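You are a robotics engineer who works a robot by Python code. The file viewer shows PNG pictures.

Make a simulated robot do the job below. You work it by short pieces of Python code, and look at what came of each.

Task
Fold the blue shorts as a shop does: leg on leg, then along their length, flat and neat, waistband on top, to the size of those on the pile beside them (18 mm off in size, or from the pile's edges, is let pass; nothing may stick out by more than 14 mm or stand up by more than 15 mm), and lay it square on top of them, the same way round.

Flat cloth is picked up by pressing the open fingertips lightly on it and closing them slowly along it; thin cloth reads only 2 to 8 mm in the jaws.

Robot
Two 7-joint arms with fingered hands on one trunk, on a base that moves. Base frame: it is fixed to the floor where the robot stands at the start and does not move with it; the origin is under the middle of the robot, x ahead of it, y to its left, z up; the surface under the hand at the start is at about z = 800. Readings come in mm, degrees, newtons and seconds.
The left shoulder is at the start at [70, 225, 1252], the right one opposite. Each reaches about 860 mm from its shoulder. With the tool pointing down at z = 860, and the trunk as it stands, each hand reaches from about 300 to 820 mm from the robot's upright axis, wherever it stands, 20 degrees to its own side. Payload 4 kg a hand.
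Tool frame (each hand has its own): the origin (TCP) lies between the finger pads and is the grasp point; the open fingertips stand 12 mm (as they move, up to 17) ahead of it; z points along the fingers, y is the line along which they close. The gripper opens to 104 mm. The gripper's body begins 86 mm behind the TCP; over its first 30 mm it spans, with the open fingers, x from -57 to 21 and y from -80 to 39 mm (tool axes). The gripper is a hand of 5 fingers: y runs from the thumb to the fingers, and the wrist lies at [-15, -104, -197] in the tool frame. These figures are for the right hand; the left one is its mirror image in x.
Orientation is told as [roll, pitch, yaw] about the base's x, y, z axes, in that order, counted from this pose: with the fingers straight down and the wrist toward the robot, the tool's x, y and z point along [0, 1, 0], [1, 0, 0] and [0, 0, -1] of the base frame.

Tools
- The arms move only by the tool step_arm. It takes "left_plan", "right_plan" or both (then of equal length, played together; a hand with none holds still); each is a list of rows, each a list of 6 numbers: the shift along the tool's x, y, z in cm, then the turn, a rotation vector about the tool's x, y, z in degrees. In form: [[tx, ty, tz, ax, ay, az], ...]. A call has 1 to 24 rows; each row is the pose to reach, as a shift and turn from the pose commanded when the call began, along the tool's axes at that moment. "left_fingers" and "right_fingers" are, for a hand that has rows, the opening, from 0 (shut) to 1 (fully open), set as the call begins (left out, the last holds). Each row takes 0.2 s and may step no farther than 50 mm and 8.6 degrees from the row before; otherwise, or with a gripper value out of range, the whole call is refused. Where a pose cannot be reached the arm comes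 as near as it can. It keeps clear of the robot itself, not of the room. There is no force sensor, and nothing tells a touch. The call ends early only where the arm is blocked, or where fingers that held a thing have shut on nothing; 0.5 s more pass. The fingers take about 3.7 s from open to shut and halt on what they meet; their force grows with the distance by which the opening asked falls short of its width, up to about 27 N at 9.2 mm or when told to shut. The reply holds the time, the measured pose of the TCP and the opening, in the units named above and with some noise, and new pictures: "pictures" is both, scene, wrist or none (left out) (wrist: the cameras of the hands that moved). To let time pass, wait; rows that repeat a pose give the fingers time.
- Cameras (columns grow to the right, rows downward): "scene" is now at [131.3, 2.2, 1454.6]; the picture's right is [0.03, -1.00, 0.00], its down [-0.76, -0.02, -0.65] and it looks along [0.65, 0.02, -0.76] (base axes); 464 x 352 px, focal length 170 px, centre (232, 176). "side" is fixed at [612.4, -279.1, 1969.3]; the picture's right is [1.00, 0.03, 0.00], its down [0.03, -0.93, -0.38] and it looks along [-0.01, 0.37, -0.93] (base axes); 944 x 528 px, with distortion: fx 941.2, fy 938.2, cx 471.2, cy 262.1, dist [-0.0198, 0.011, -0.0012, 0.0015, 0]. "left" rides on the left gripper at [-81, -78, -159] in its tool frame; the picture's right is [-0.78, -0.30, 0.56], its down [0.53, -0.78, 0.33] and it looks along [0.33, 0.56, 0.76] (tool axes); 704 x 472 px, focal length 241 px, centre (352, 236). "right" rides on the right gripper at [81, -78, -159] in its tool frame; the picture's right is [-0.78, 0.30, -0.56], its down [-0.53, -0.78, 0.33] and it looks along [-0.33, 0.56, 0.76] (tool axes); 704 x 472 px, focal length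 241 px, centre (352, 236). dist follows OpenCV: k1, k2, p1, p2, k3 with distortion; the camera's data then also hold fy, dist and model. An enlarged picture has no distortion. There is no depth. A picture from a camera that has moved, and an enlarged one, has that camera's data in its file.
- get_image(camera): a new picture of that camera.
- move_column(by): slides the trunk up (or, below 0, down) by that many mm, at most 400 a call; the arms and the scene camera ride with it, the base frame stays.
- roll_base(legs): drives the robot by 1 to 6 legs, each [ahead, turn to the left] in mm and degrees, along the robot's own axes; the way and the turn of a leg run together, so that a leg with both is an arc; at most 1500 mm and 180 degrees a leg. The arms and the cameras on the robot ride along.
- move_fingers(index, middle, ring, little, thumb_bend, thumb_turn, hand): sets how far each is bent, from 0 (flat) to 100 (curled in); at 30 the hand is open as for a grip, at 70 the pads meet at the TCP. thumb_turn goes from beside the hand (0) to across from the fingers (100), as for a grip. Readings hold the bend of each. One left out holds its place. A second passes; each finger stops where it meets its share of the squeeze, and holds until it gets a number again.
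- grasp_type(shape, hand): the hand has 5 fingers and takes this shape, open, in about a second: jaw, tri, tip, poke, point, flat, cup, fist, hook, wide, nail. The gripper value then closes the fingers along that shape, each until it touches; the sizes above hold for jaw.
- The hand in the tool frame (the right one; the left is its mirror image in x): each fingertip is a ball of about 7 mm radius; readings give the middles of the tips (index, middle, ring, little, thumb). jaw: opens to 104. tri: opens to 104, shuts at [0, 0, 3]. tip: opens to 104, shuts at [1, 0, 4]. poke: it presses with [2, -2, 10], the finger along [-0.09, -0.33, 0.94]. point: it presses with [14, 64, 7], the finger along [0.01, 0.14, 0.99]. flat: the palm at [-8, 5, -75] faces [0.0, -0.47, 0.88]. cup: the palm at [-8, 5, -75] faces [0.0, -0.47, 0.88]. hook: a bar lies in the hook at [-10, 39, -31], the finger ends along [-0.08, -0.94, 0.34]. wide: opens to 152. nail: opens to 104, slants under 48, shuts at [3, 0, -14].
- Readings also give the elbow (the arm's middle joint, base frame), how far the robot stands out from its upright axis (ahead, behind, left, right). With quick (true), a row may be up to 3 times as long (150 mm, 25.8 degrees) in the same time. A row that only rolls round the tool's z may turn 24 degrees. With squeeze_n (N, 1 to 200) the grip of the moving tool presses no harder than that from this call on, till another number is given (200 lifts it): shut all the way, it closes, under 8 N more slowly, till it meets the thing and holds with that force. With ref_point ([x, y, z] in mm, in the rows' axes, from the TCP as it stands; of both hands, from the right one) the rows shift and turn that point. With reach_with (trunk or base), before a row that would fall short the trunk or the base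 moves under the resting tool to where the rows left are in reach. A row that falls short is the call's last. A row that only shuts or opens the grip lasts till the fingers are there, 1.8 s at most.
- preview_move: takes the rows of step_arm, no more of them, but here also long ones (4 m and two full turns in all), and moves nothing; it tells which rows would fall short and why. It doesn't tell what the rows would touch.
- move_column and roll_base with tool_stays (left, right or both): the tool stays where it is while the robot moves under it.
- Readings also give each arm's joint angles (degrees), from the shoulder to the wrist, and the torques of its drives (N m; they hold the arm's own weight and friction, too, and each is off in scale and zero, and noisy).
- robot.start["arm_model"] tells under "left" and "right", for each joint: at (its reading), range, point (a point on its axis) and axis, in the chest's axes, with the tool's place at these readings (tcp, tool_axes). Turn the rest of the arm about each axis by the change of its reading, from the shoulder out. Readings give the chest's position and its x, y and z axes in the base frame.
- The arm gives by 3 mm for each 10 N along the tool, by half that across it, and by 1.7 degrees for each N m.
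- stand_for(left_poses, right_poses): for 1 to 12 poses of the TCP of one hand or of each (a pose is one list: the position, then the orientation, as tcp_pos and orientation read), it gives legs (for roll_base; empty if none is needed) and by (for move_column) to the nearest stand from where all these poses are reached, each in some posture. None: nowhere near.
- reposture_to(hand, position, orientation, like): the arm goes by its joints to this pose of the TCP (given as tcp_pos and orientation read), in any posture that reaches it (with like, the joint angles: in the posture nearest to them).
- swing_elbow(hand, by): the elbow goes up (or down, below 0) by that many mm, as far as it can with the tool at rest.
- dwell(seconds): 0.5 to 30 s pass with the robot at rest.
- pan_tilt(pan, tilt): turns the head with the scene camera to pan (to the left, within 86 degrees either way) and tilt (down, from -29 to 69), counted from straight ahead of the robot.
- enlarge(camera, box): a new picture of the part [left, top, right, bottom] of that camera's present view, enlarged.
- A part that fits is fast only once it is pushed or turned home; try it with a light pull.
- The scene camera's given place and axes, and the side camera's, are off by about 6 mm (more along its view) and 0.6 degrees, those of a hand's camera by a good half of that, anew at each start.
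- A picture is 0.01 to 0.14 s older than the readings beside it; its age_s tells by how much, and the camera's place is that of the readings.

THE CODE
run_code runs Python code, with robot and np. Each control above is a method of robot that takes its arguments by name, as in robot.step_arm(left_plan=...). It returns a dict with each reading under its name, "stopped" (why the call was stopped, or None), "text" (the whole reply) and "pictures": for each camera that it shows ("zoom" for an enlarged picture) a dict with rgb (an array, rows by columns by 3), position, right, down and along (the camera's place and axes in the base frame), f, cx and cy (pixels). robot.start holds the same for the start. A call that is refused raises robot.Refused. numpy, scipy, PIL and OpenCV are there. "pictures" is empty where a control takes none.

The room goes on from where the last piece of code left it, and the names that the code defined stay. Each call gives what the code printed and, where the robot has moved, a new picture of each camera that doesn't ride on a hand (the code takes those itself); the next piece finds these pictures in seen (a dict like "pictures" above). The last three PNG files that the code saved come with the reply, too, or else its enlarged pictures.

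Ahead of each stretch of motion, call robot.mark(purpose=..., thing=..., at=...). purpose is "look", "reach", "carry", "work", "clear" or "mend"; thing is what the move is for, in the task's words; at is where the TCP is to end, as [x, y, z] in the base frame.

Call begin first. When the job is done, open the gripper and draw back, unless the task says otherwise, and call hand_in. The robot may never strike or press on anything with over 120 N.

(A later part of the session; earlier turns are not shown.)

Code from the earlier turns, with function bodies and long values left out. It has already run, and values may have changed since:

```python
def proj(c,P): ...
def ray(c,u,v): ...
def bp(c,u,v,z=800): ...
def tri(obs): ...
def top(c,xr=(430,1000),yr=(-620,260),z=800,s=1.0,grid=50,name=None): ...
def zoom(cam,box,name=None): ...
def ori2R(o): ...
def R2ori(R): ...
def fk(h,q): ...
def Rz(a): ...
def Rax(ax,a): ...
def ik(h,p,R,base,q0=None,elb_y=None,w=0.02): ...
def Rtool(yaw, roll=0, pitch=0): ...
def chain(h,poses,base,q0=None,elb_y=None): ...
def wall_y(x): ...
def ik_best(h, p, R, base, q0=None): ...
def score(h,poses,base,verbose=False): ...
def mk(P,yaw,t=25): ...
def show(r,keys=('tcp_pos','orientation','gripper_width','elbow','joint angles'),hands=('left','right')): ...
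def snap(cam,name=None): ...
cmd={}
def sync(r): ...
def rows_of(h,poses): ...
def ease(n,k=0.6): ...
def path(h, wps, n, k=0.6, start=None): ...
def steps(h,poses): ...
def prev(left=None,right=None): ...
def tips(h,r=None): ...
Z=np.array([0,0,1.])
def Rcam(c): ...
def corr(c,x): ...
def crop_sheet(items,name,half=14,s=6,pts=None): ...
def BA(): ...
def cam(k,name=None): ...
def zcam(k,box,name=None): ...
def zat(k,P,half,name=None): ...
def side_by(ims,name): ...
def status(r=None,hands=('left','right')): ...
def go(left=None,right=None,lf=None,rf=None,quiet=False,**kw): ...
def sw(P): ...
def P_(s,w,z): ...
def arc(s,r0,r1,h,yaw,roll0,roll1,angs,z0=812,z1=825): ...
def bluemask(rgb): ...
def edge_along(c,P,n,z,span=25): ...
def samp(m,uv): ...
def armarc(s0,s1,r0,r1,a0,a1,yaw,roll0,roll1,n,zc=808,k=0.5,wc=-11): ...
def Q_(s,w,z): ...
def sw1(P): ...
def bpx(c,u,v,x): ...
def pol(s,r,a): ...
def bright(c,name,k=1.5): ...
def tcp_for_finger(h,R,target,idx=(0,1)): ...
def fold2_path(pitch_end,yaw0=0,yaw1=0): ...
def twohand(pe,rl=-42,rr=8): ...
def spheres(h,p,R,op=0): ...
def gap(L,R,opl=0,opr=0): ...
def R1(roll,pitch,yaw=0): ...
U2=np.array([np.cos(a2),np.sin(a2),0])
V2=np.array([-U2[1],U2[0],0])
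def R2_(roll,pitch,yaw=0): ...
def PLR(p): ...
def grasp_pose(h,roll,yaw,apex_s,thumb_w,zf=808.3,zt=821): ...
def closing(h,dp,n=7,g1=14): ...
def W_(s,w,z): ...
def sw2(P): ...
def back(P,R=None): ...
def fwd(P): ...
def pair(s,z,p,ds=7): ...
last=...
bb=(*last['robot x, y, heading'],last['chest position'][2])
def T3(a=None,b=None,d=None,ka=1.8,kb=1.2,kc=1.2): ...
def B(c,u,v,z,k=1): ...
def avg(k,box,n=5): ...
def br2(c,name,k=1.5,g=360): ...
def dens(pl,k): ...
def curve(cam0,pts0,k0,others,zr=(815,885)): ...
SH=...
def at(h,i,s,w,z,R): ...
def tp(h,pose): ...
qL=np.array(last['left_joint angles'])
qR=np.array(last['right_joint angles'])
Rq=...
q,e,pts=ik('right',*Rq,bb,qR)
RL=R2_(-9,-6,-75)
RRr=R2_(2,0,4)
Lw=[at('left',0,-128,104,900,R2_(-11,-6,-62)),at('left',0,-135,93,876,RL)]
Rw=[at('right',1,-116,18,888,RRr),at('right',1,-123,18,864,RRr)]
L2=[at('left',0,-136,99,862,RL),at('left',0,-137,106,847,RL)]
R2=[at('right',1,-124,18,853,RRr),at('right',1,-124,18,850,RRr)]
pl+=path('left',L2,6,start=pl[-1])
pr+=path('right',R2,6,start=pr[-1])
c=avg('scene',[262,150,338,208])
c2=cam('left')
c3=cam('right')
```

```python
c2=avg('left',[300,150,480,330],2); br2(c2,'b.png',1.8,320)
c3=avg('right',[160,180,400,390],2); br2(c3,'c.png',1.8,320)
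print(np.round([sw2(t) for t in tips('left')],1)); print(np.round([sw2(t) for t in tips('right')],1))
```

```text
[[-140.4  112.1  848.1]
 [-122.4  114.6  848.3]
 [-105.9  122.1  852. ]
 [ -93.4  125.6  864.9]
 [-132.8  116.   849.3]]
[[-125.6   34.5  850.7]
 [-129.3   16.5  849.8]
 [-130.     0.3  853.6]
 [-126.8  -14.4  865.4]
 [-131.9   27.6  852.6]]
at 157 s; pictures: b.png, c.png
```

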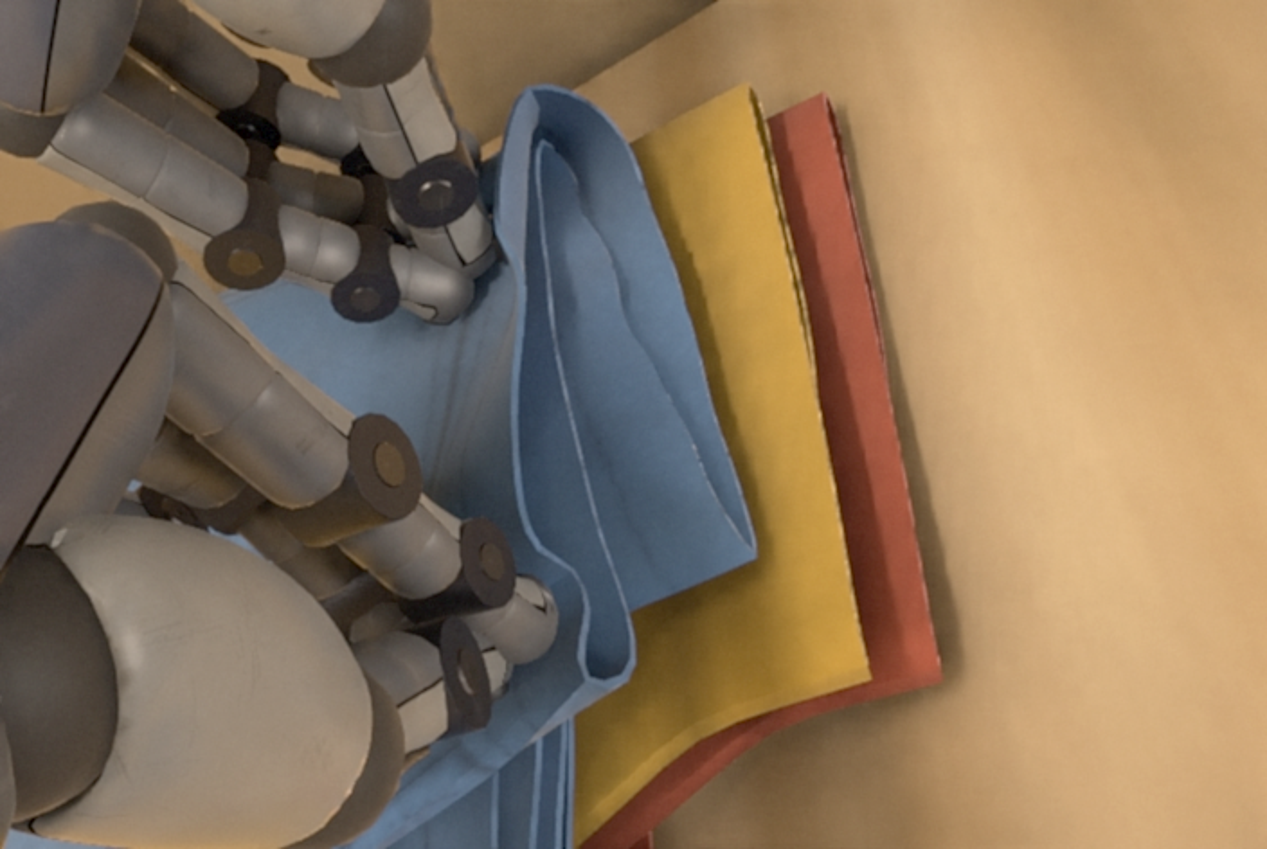

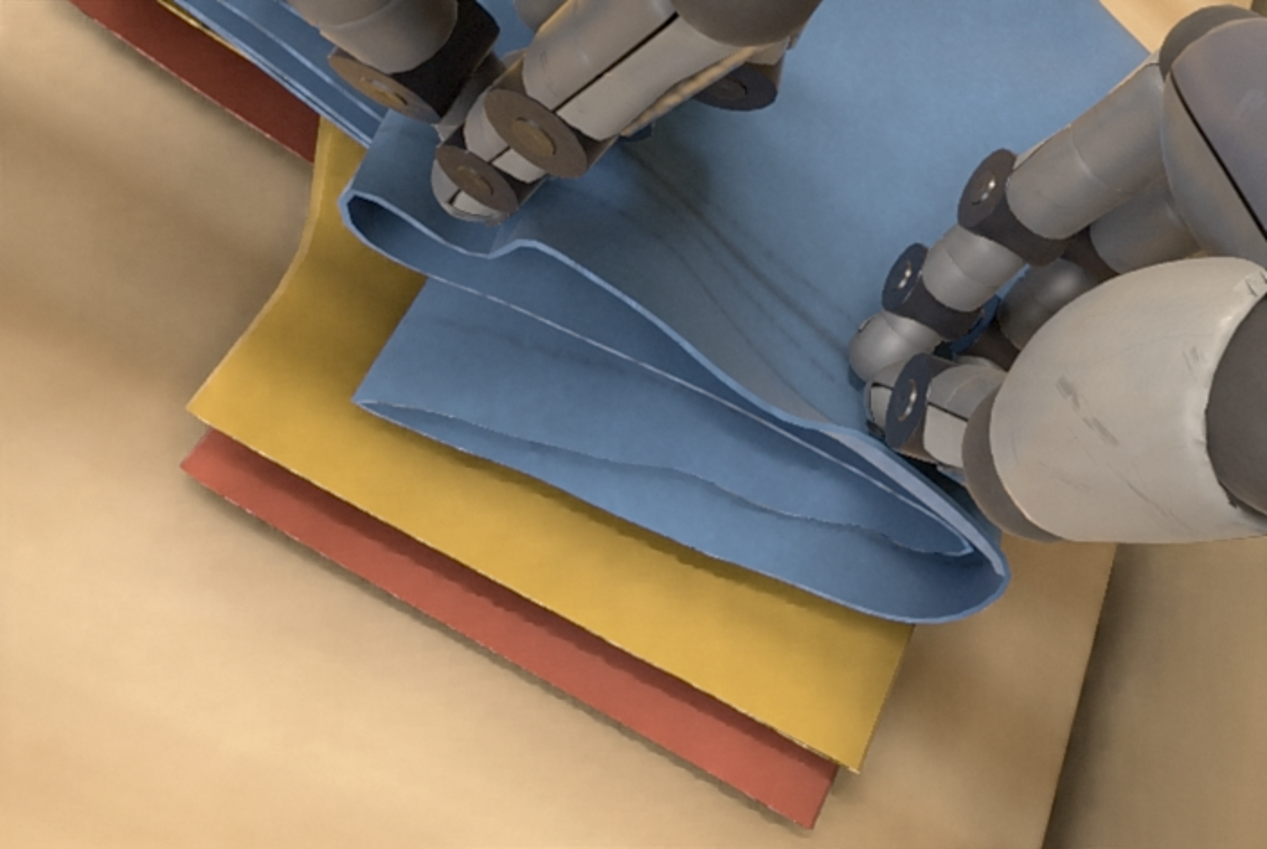

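```python
def sh(h,ds=0,dw=0,dz=0,R=None,base=None):
    b=base or cmd[h]; return (b[0]+U2*ds+V2*dw+Z*dz, b[1] if R is None else R)
pl=path('left',[sh('left',-2,1,-2),sh('left',-19,4,-5)],8); pr=path('right',[sh('right',-2,0,-3),sh('right',-21,0,-6)],8)
robot.mark(purpose='work',thing='blue shorts (smooth the waistband)',at=[float(v) for v in pl[-1][0]])
r=go(pl,pr)
print(np.round([sw2(t) for t in tips('left')],1)); print(np.round([sw2(t) for t in tips('right')],1))
c=avg('scene',[262,150,338,208]); br2(c,'a.png',2.5)
c2=avg('left',[230,150,490,470],2); br2(c2,'b.png',1.8,320)
c3=avg('right',[80,110,420,400],2); br2(c3,'c.png',1.8,320)
```

```text
left tcp [740.0, -337.8, 846.8] err [0.5 0.2 1.7] [-0.1 -0.2  0. ] w 0.0 elbow [638.0, 94.0, 1076.0] q [73.0, -6.9, -92.7, 59.4, 58.2, -35.6, 18.7]
right tcp [745.3, -427.3, 850.2] err [0.5 1.  1.8] [ 0.2 -0.2  0.1] w 0.0 elbow [341.0, -456.0, 975.0] q [34.4, 42.1, -23.3, 86.9, 55.4, -68.6, -5.8]
[[-159.5  117.6  843.9]
 [-140.7  120.   843.9]
 [-124.   126.7  848.3]
 [-111.6  130.2  861.3]
 [-150.8  120.6  845.8]]
[[-145.9   35.4  846.5]
 [-149.6   17.3  845.5]
 [-150.2    1.2  849.3]
 [-147.1  -13.5  861.1]
 [-152.4   29.9  848.4]]
at 159 s; pictures: scene, side, a.png, b.png, c.png
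```

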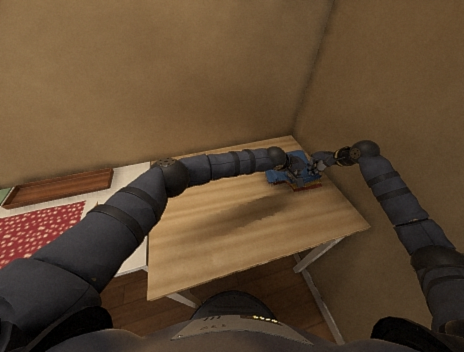

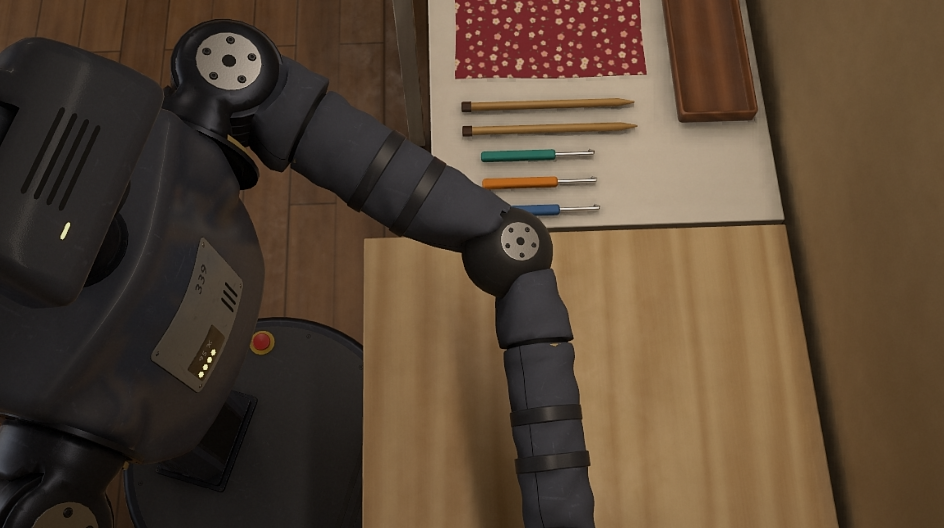

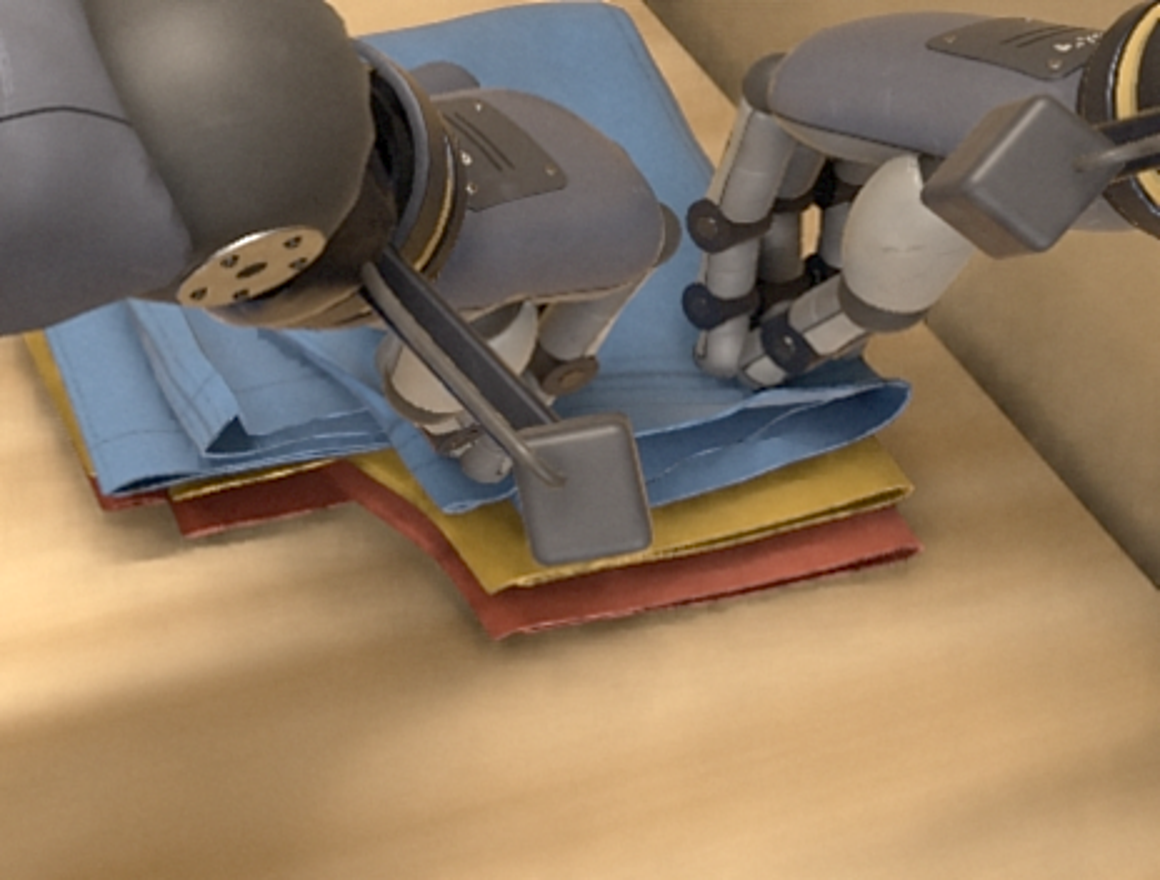

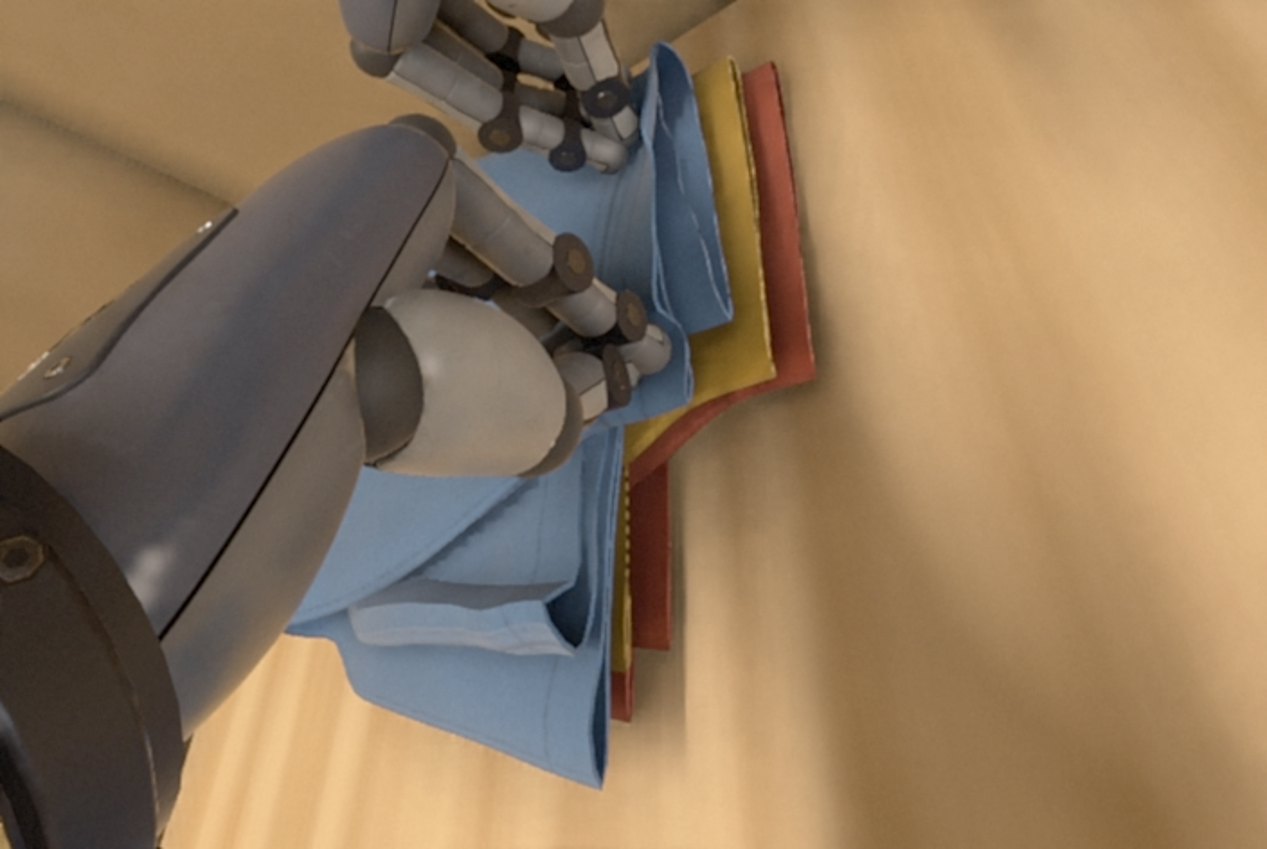

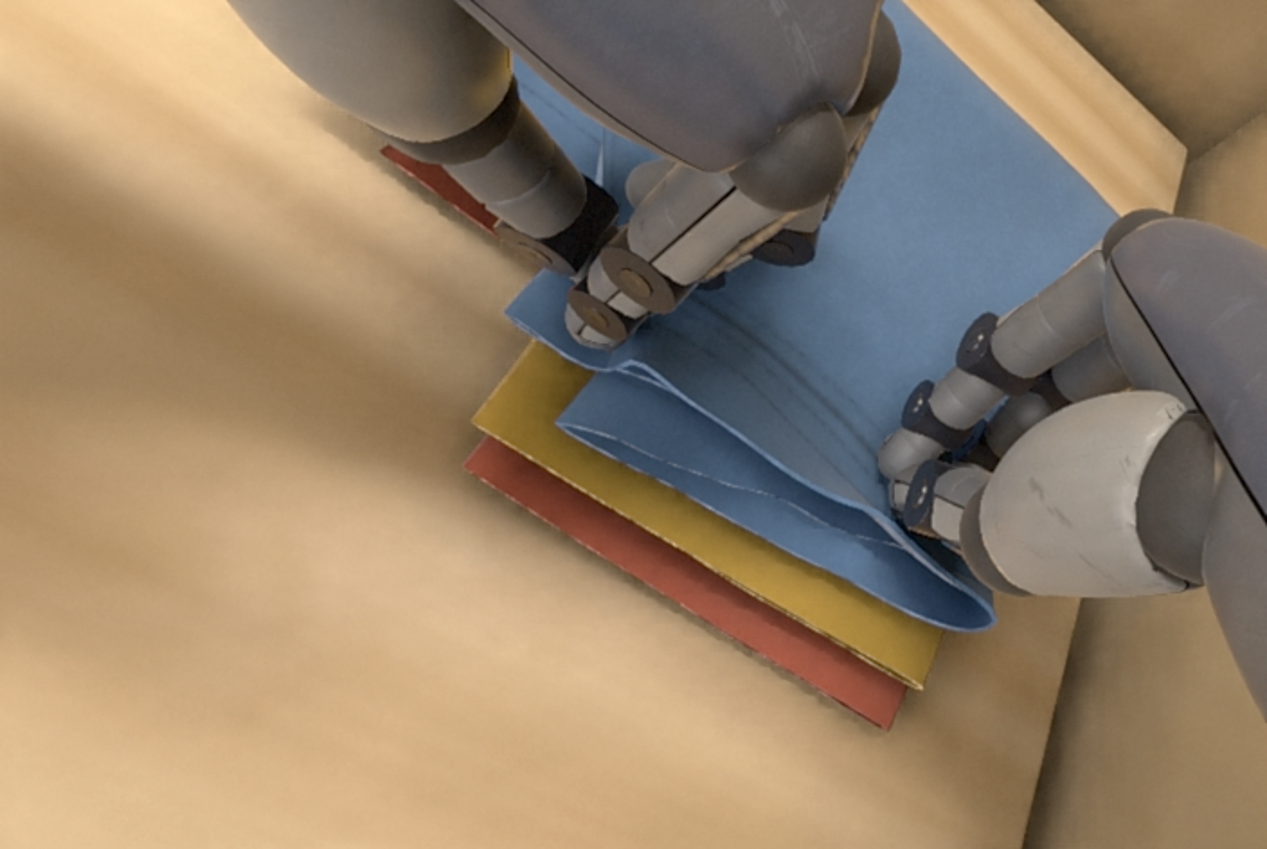

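```python
K=dict(ka=2.5,kb=1.8,kc=1.8)
pts=dict(yel_l=((493,592),(775,376),(472,421)),yel_r=((912,490),(732,58),(923,689)),red_l=((499,638),(815,379),(463,466)),red_r=((920,548),(773,62),(890,729)),
 D_l=(None,(731,320),(556,423)),A_l=((447,511),(690,401),(505,313)),wrap=((909,388),(662,43),(996,620)),notch=(None,(660,305),(630,364)),hemBot=((109,493),(601,787),None),hemTop=((204,453),(573,654),None),peak=((240,413),(545,602),None),valley=((243,435),(572,583),None))
for nm,args in pts.items():
    t=T3(*args,**K); print(nm,np.round(t[1],1).tolist(), sw2(t[0]))
print('far',[B(c3,u,v,z,1.8) for u,v in ((905,3),(1110,210)) for z in (842,850)], [B(c2,287,632,z,1.8) for z in (835,840,845)], [B(c,u,v,850,2.5) for u,v in ((615,5),(500,5),(365,38))])
```

```text
yel_l [[-1.9, -1.3], [0.2, -1.0], [-1.1, 2.6]] [-188.2  125.3  821.5]
yel_r [[-0.1, -1.3], [0.8, 0.6], [-0.1, 1.0]] [-187.8   -8.5  818.6]
red_l [[-2.3, -1.2], [0.9, -1.9], [-0.7, 1.6]] [-194.   122.7  806.8]
red_r [[0.4, -1.2], [0.6, 0.9], [-0.3, 1.0]] [-198.4  -10.5  804.3]
D_l [[-0.7, 0.4], [-0.3, 1.0]] [-181.2  110.5  831.7]
A_l [[-1.5, -1.8], [-0.4, -0.4], [-1.8, 3.8]] [-169.2  132.9  836.9]
wrap [[-0.3, -1.6], [-0.1, 1.0], [-0.7, 2.7]] [-169.6   -9.5  842.2]
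notch [[-0.8, 0.4], [-0.3, 1.2]] [-165.   105.2  844. ]
hemBot [[-0.0, -0.5], [0.8, 0.2]] [-137.5  216.3  834.5]
hemTop [[0.2, -1.5], [2.3, 1.0]] [-139.7  191.3  846.8]
peak [[0.1, -0.3], [0.5, 0.3]] [-136.1  180.7  854.8]
valley [[0.2, -1.3], [1.8, 0.9]] [-133.7  175.8  842.1]
far [array([ 19.1, 110.6, 842. ]), array([  6.6, 109.8, 850. ]), array([  8.1,  -2.7, 842. ]), array([ -3.9,   2.1, 850. ])] [array([ 31.2, 183.3, 835. ]), array([ 21. , 183.6, 840. ]), array([ 10.8, 184. , 845. ])] [array([-11.5, -10.2, 850. ]), array([ -1.3,  24.4, 850. ]), array([ -3.5,  72.6, 850. ])]
at 159 s; pictures: none, as the robot has not moved
```

```python
pl=path('left',[sh('left',-17,-2,-2.5)],6); pr=path('right',[sh('right',-15,1,-2.5)],6)
robot.mark(purpose='work',thing='blue shorts (smooth the waistband)',at=[float(v) for v in pl[-1][0]])
r=go(pl,pr)
print(np.round([sw2(t) for t in tips('left')],1)); print(np.round([sw2(t) for t in tips('right')],1))
c=avg('scene',[256,146,338,208]); br2(c,'a.png',2.5)
c2=avg('left',[230,150,490,470],2); br2(c2,'b.png',1.8,320)
c3=avg('right',[80,110,420,400],2); br2(c3,'c.png',1.8,320)
```

```text
left tcp [724.2, -340.1, 844.1] err [1.5 0.9 1.5] [-0.1 -0.3  0. ] w 0.0 elbow [637.0, 94.0, 1072.0] q [72.3, -6.9, -92.9, 62.2, 54.1, -36.9, 23.2]
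right tcp [730.3, -427.7, 848.3] err [0.6 0.6 2.4] [ 0.1 -0.2  0. ] w 0.0 elbow [326.0, -461.0, 974.0] q [31.5, 44.0, -22.1, 90.2, 55.9, -68.2, -4.8]
[[-175.4  116.3  841.2]
 [-156.6  118.7  841.2]
 [-139.9  125.4  845.6]
 [-127.5  128.9  858.6]
 [-166.7  119.3  843.1]]
[[-160.8   36.   844.6]
 [-164.6   17.9  843.7]
 [-165.3    1.7  847.5]
 [-162.1  -12.9  859.2]
 [-167.4   30.4  846.5]]
at 160 s; pictures: scene, side, a.png, b.png, c.png
```

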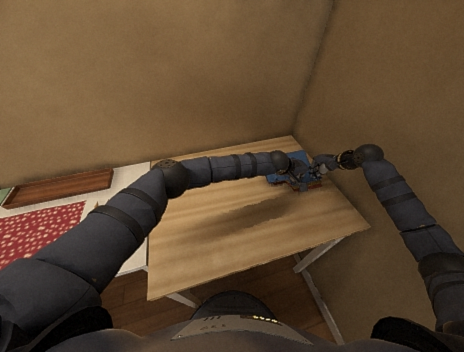

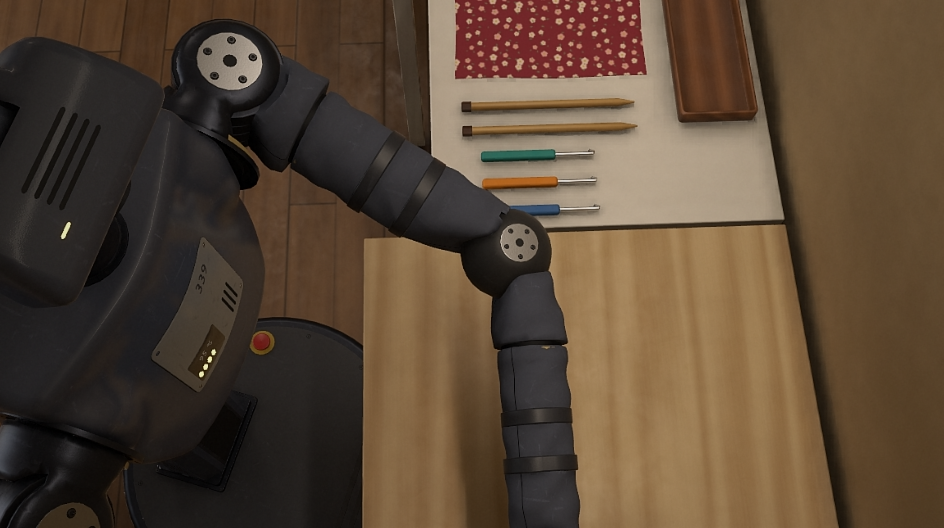

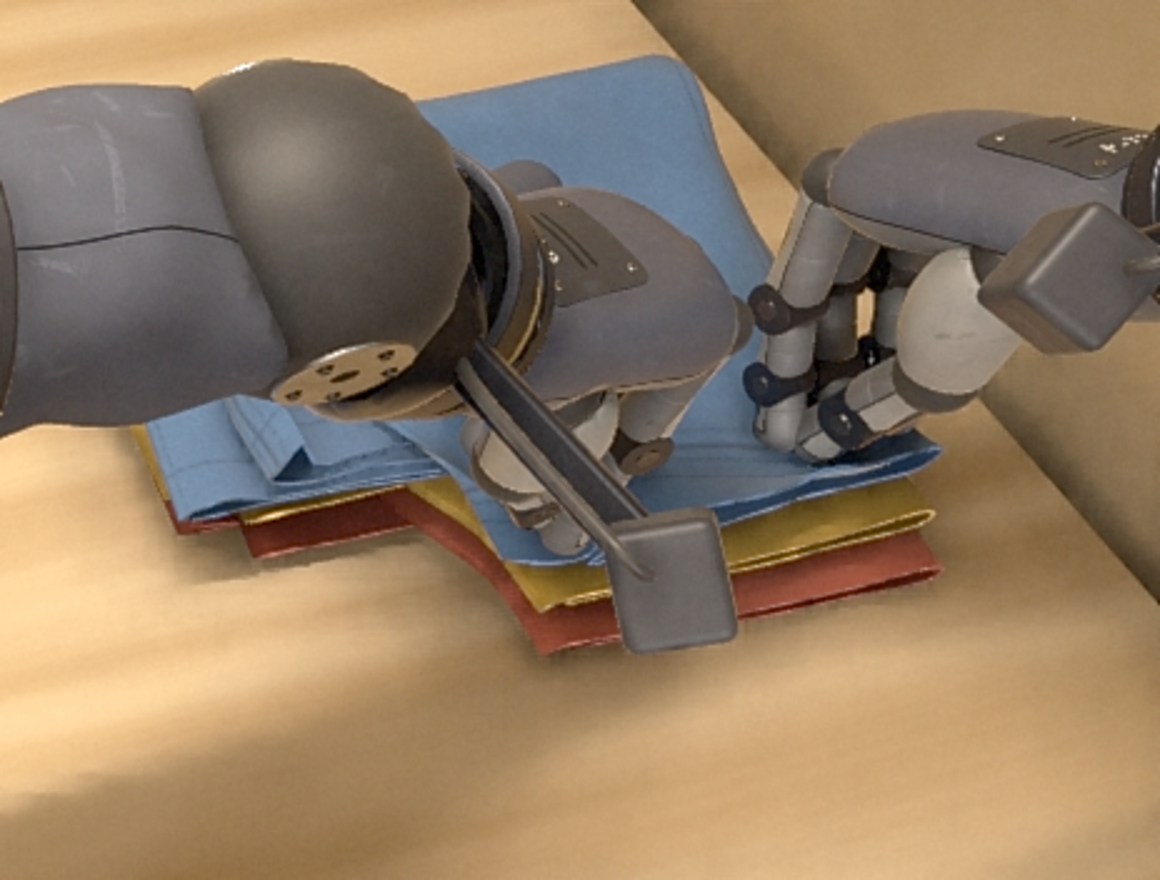

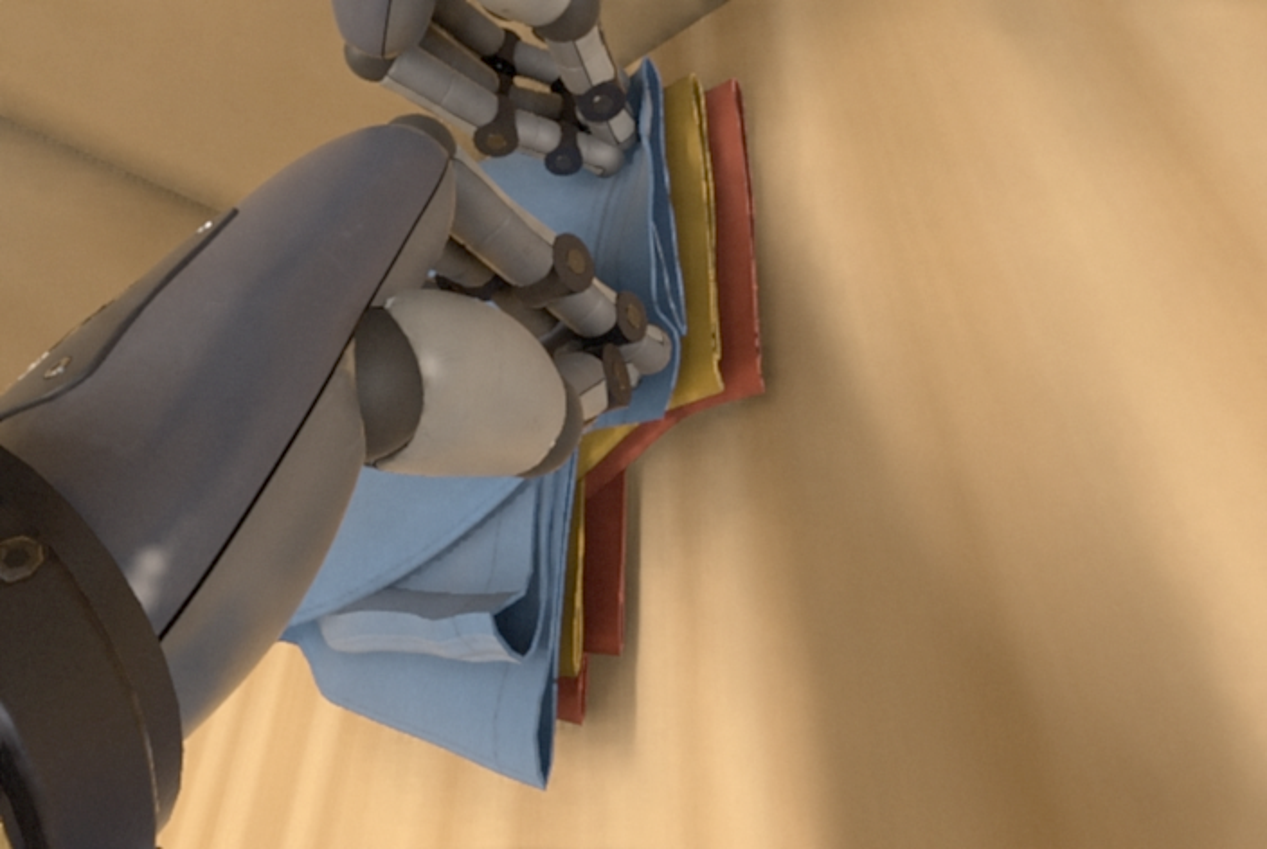

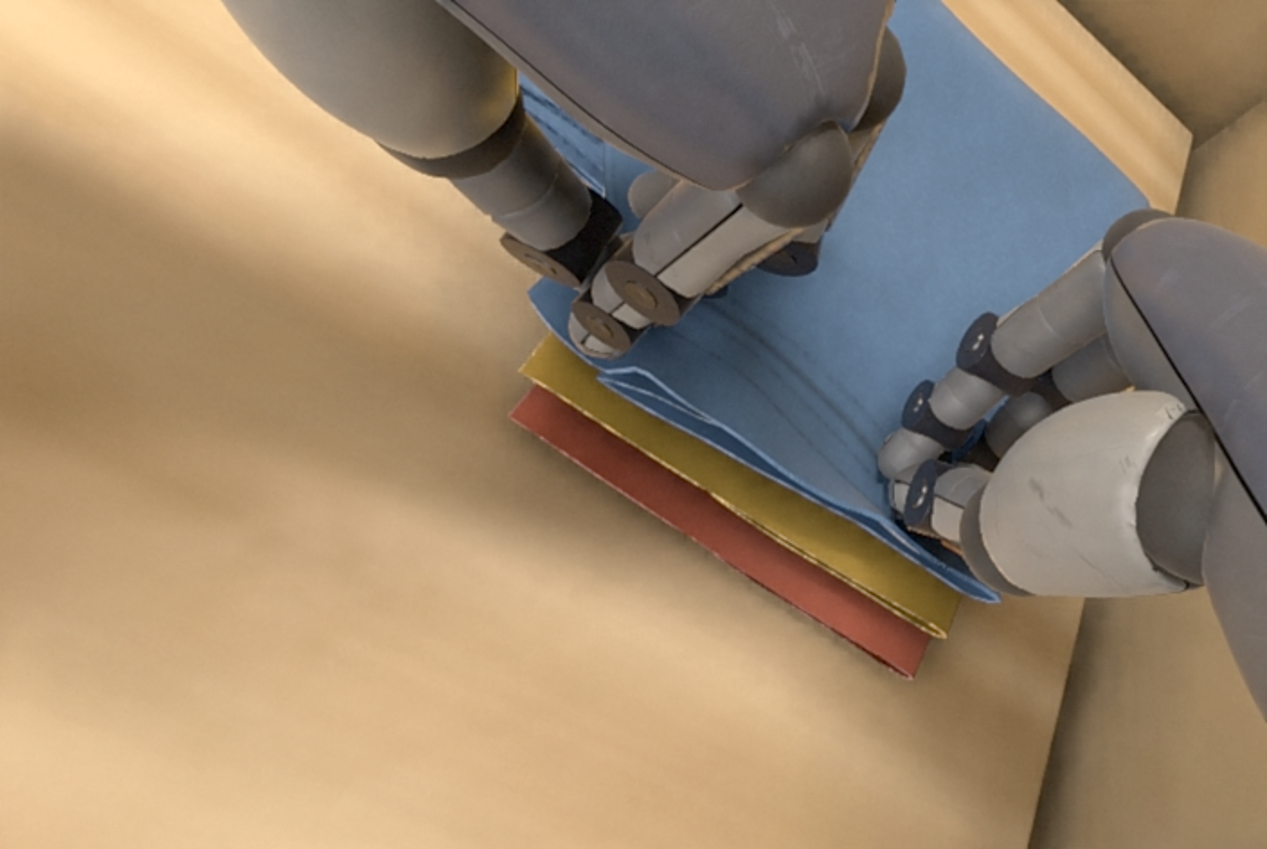

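```python
pl=path('left',[sh('left',0,0,22),(W_(-120,160,915),R2_(-12,-4,-45))],9); pr=path('right',[sh('right',0,0,22),(W_(-125,28,915),R2_(2,0,4))],9)
print([gap(a,b)[0] for a,b in zip(pl,pr)])
robot.mark(purpose='clear',thing='blue shorts',at=[float(v) for v in pl[-1][0]])
r=go(pl,pr)
c=avg('scene',[256,146,338,208]); br2(c,'a.png',2.8)
c2=avg('left',[290,160,630,460],2); br2(c2,'b.png',2,320)
c3=avg('right',[70,100,430,420],2); br2(c3,'c.png',2,320)
```

```text
[29, 28, 30, 35, 40, 40, 42, 45, 47]
left tcp [768.9, -294.9, 915.2] err [-0.3 -0.   0.2] [ 0.1 -0.1 -0. ] w 0.0 elbow [656.0, 133.0, 1086.0] q [74.6, 0.4, -84.6, 75.3, 37.7, -56.3, 59.0]
right tcp [772.3, -427.0, 915.2] err [-0.2 -0.1  0.2] [0.2 0.1 0. ] w 0.0 elbow [381.0, -457.0, 1002.0] q [44.9, 40.0, -24.7, 84.0, 55.8, -76.3, -4.6]
at 163 s; pictures: scene, side, a.png, b.png, c.png
```

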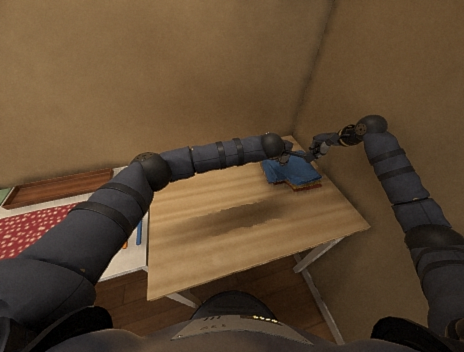

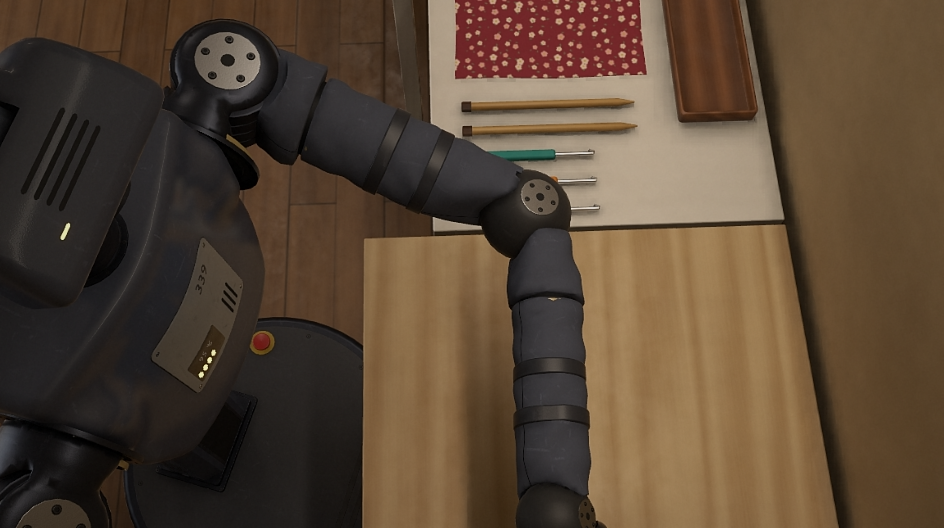

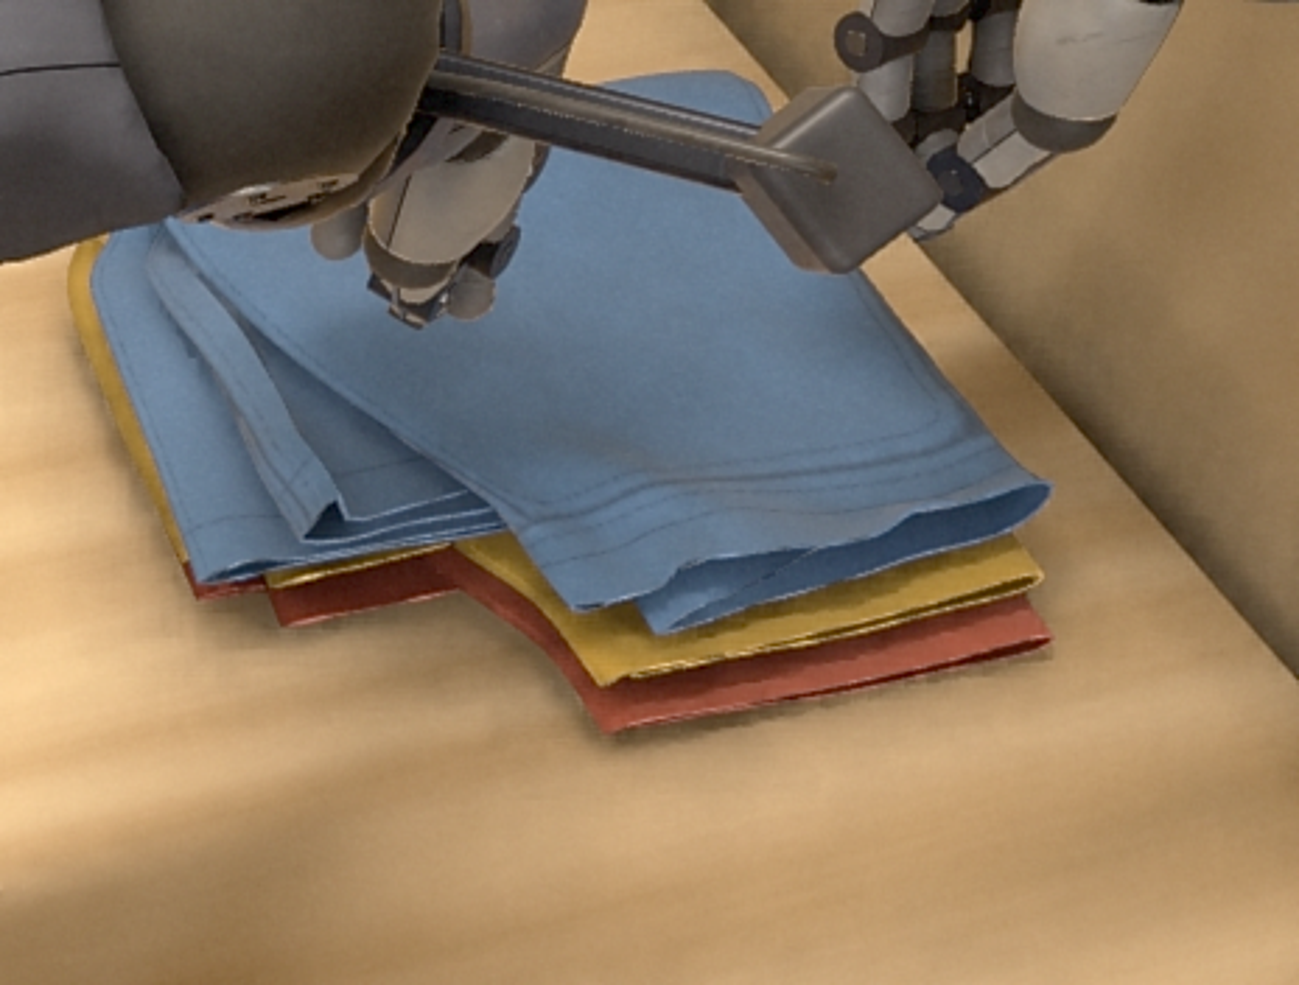

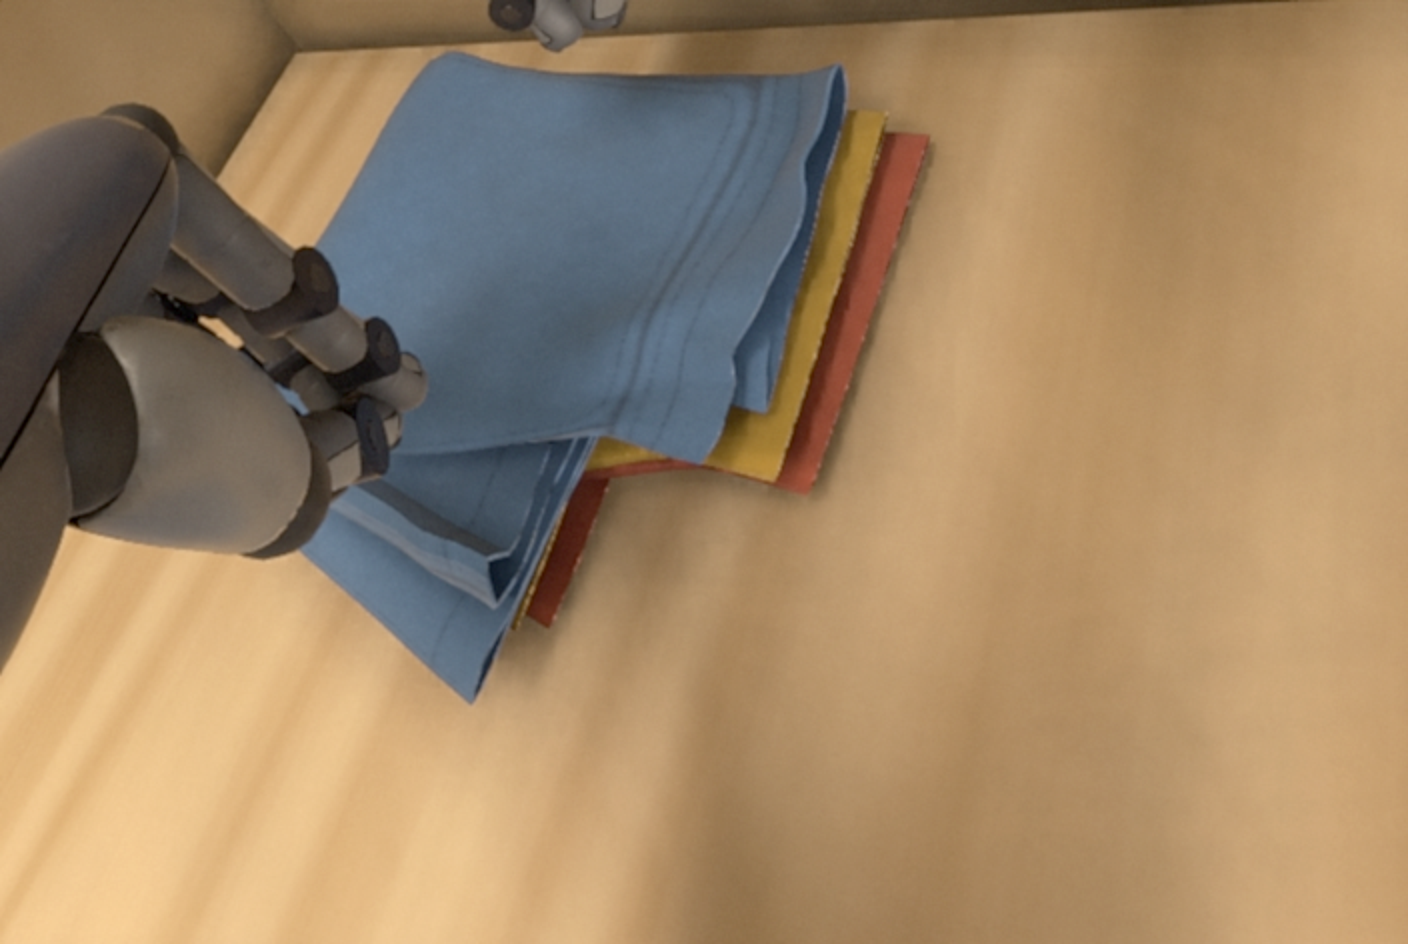

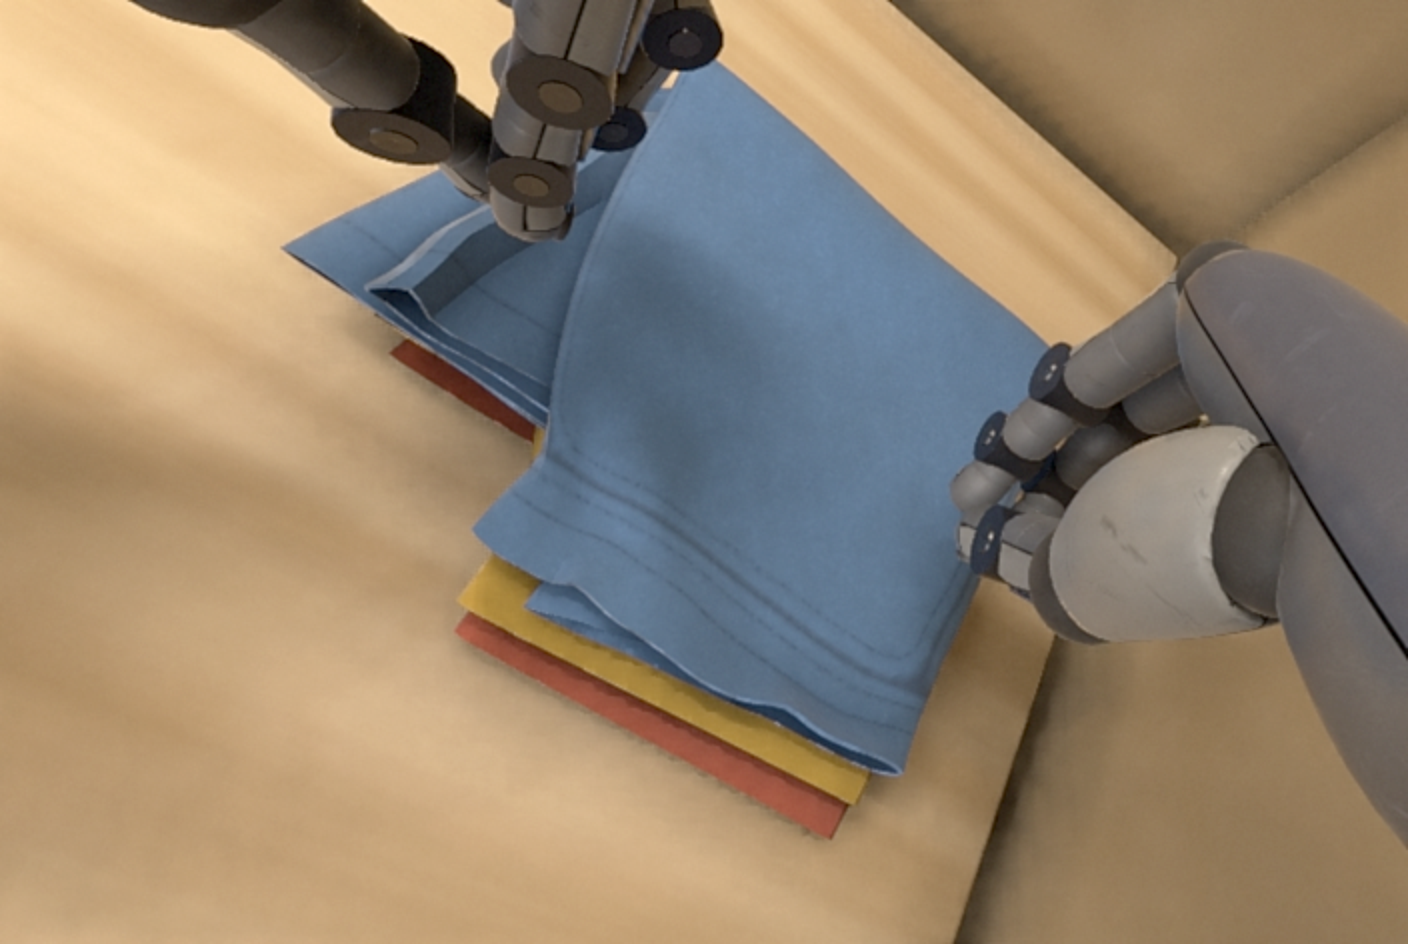

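```python
K=dict(ka=2.8,kb=2,kc=2)
pts=dict(yel_l=((603,685),(776,481),(458,602)),yel_r=((1042,578),(886,113),(856,805)),red_l=((611,732),(808,493),(455,632)),red_r=((1052,640),(930,135),(832,838)),
 D_l=((657,634),(767,412),(526,606)),A_l=((572,609),(704,462),(474,528)),wrap=((1051,487),(840,66),(903,772)),notch=((683,565),(735,355),(573,585)),bend=((917,512),(806,160),(778,708)),
 hemBot=((199,583),(473,703),(281,248)),hemTop=((304,539),(495,607),(366,289)),peak=((339,500),(490,560),(412,290)),valley=((344,520),(510,555),(430,319)),farR=((735,72),(452,53),None),seamL=((522,528),(606,433),(546,458)))
for nm,args in pts.items():
    t=T3(*args,**K); print(nm,np.round(t[1],1).tolist(), sw2(t[0]))
for nm,cc,pp in (('L',c2,[(440,57),(400,100),(360,170),(320,240)]),('R',c3,[(715,62),(800,135),(900,222),(1000,305),(1045,345)])):
    for u,v in pp: print(nm,[B(cc,u,v,z,2) for z in (842,850,860)])
z2=avg('left',[330,160,450,240],2); br2(z2,'b.png',1.5,320)
z1=avg('scene',[285,146,325,176],3); br2(z1,'a.png',2)
```

```text
yel_l [[-0.7, -0.4], [-0.1, -0.3], [-0.3, 1.0]] [-188.9  125.2  821.1]
yel_r [[-0.3, -0.6], [0.4, 0.8], [0.5, 0.5]] [-188.5   -7.5  819. ]
red_l [[-0.9, -0.7], [0.4, 0.0], [-0.0, 1.1]] [-194.7  122.2  807.2]
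red_r [[0.2, -0.5], [-0.5, 1.0], [0.2, 0.8]] [-199.3  -10.3  803.9]
D_l [[-0.9, -0.6], [-0.8, 0.1], [-0.4, 2.1]] [-183.7  109.8  830.9]
A_l [[-1.1, -1.2], [-1.0, 0.5], [-0.4, 3.2]] [-174.4  131.4  838.4]
wrap [[-0.2, -0.2], [-0.3, 0.3], [0.1, 0.6]] [-176.9   -7.6  843.1]
notch [[-0.0, -0.8], [-1.3, 1.3], [0.0, 2.3]] [-176.   102.6  847.9]
bend [[-0.5, -1.5], [-0.2, 2.0], [0.7, 2.4]] [-179.4   38.6  852.3]
hemBot [[-0.5, -1.1], [-0.7, 0.5], [-0.3, 2.2]] [-135.3  216.6  832.1]
hemTop [[-1.4, -1.9], [0.3, 0.0], [-1.0, 2.7]] [-137.2  190.6  844.5]
peak [[-1.0, -1.4], [-0.8, -0.2], [-1.1, 3.0]] [-133.8  180.3  852.3]
valley [[-0.5, -0.7], [-0.7, -0.1], [-0.6, 1.6]] [-133.8  176.3  842.1]
farR [[2.2, -0.9], [-0.5, 1.6]] [ 56.1 -78.9 778.7]
seamL [[-0.7, -0.3], [2.3, -0.6], [0.1, -1.6]] [-147.7  131.3  839.3]
L [array([ -4.2, -19. , 842. ]), array([-12.9, -11.4, 850. ]), array([-23.8,  -2. , 860. ])]
L [array([  6.1,   8.1, 842. ]), array([ -3. ,  14.6, 850. ]), array([-14.4,  22.8, 860. ])]
L [array([  6.6,  50.2, 842. ]), array([ -2.5,  55.2, 850. ]), array([-13.9,  61.5, 860. ])]
L [array([  7.1,  89.5, 842. ]), array([ -2. ,  93.1, 850. ]), array([-13.4,  97.5, 860. ])]
R [array([ 11. , 182.6, 842. ]), array([  3.4, 179.5, 850. ]), array([ -6.1, 175.5, 860. ])]
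R [array([  8.6, 142.1, 842. ]), array([  1.1, 140.4, 850. ]), array([ -8.3, 138.2, 860. ])]
R [array([  5.1,  90.5, 842. ]), array([ -2.3,  90.6, 850. ]), array([-11.6,  90.7, 860. ])]
R [array([  3.2,  35.4, 842. ]), array([ -4.2,  37.4, 850. ]), array([-13.4,  39.9, 860. ])]
R [array([  1. ,   8.4, 842. ]), array([ -6.3,  11.3, 850. ]), array([-15.4,  15. , 860. ])]
at 163 s; pictures: b.png, a.png
```

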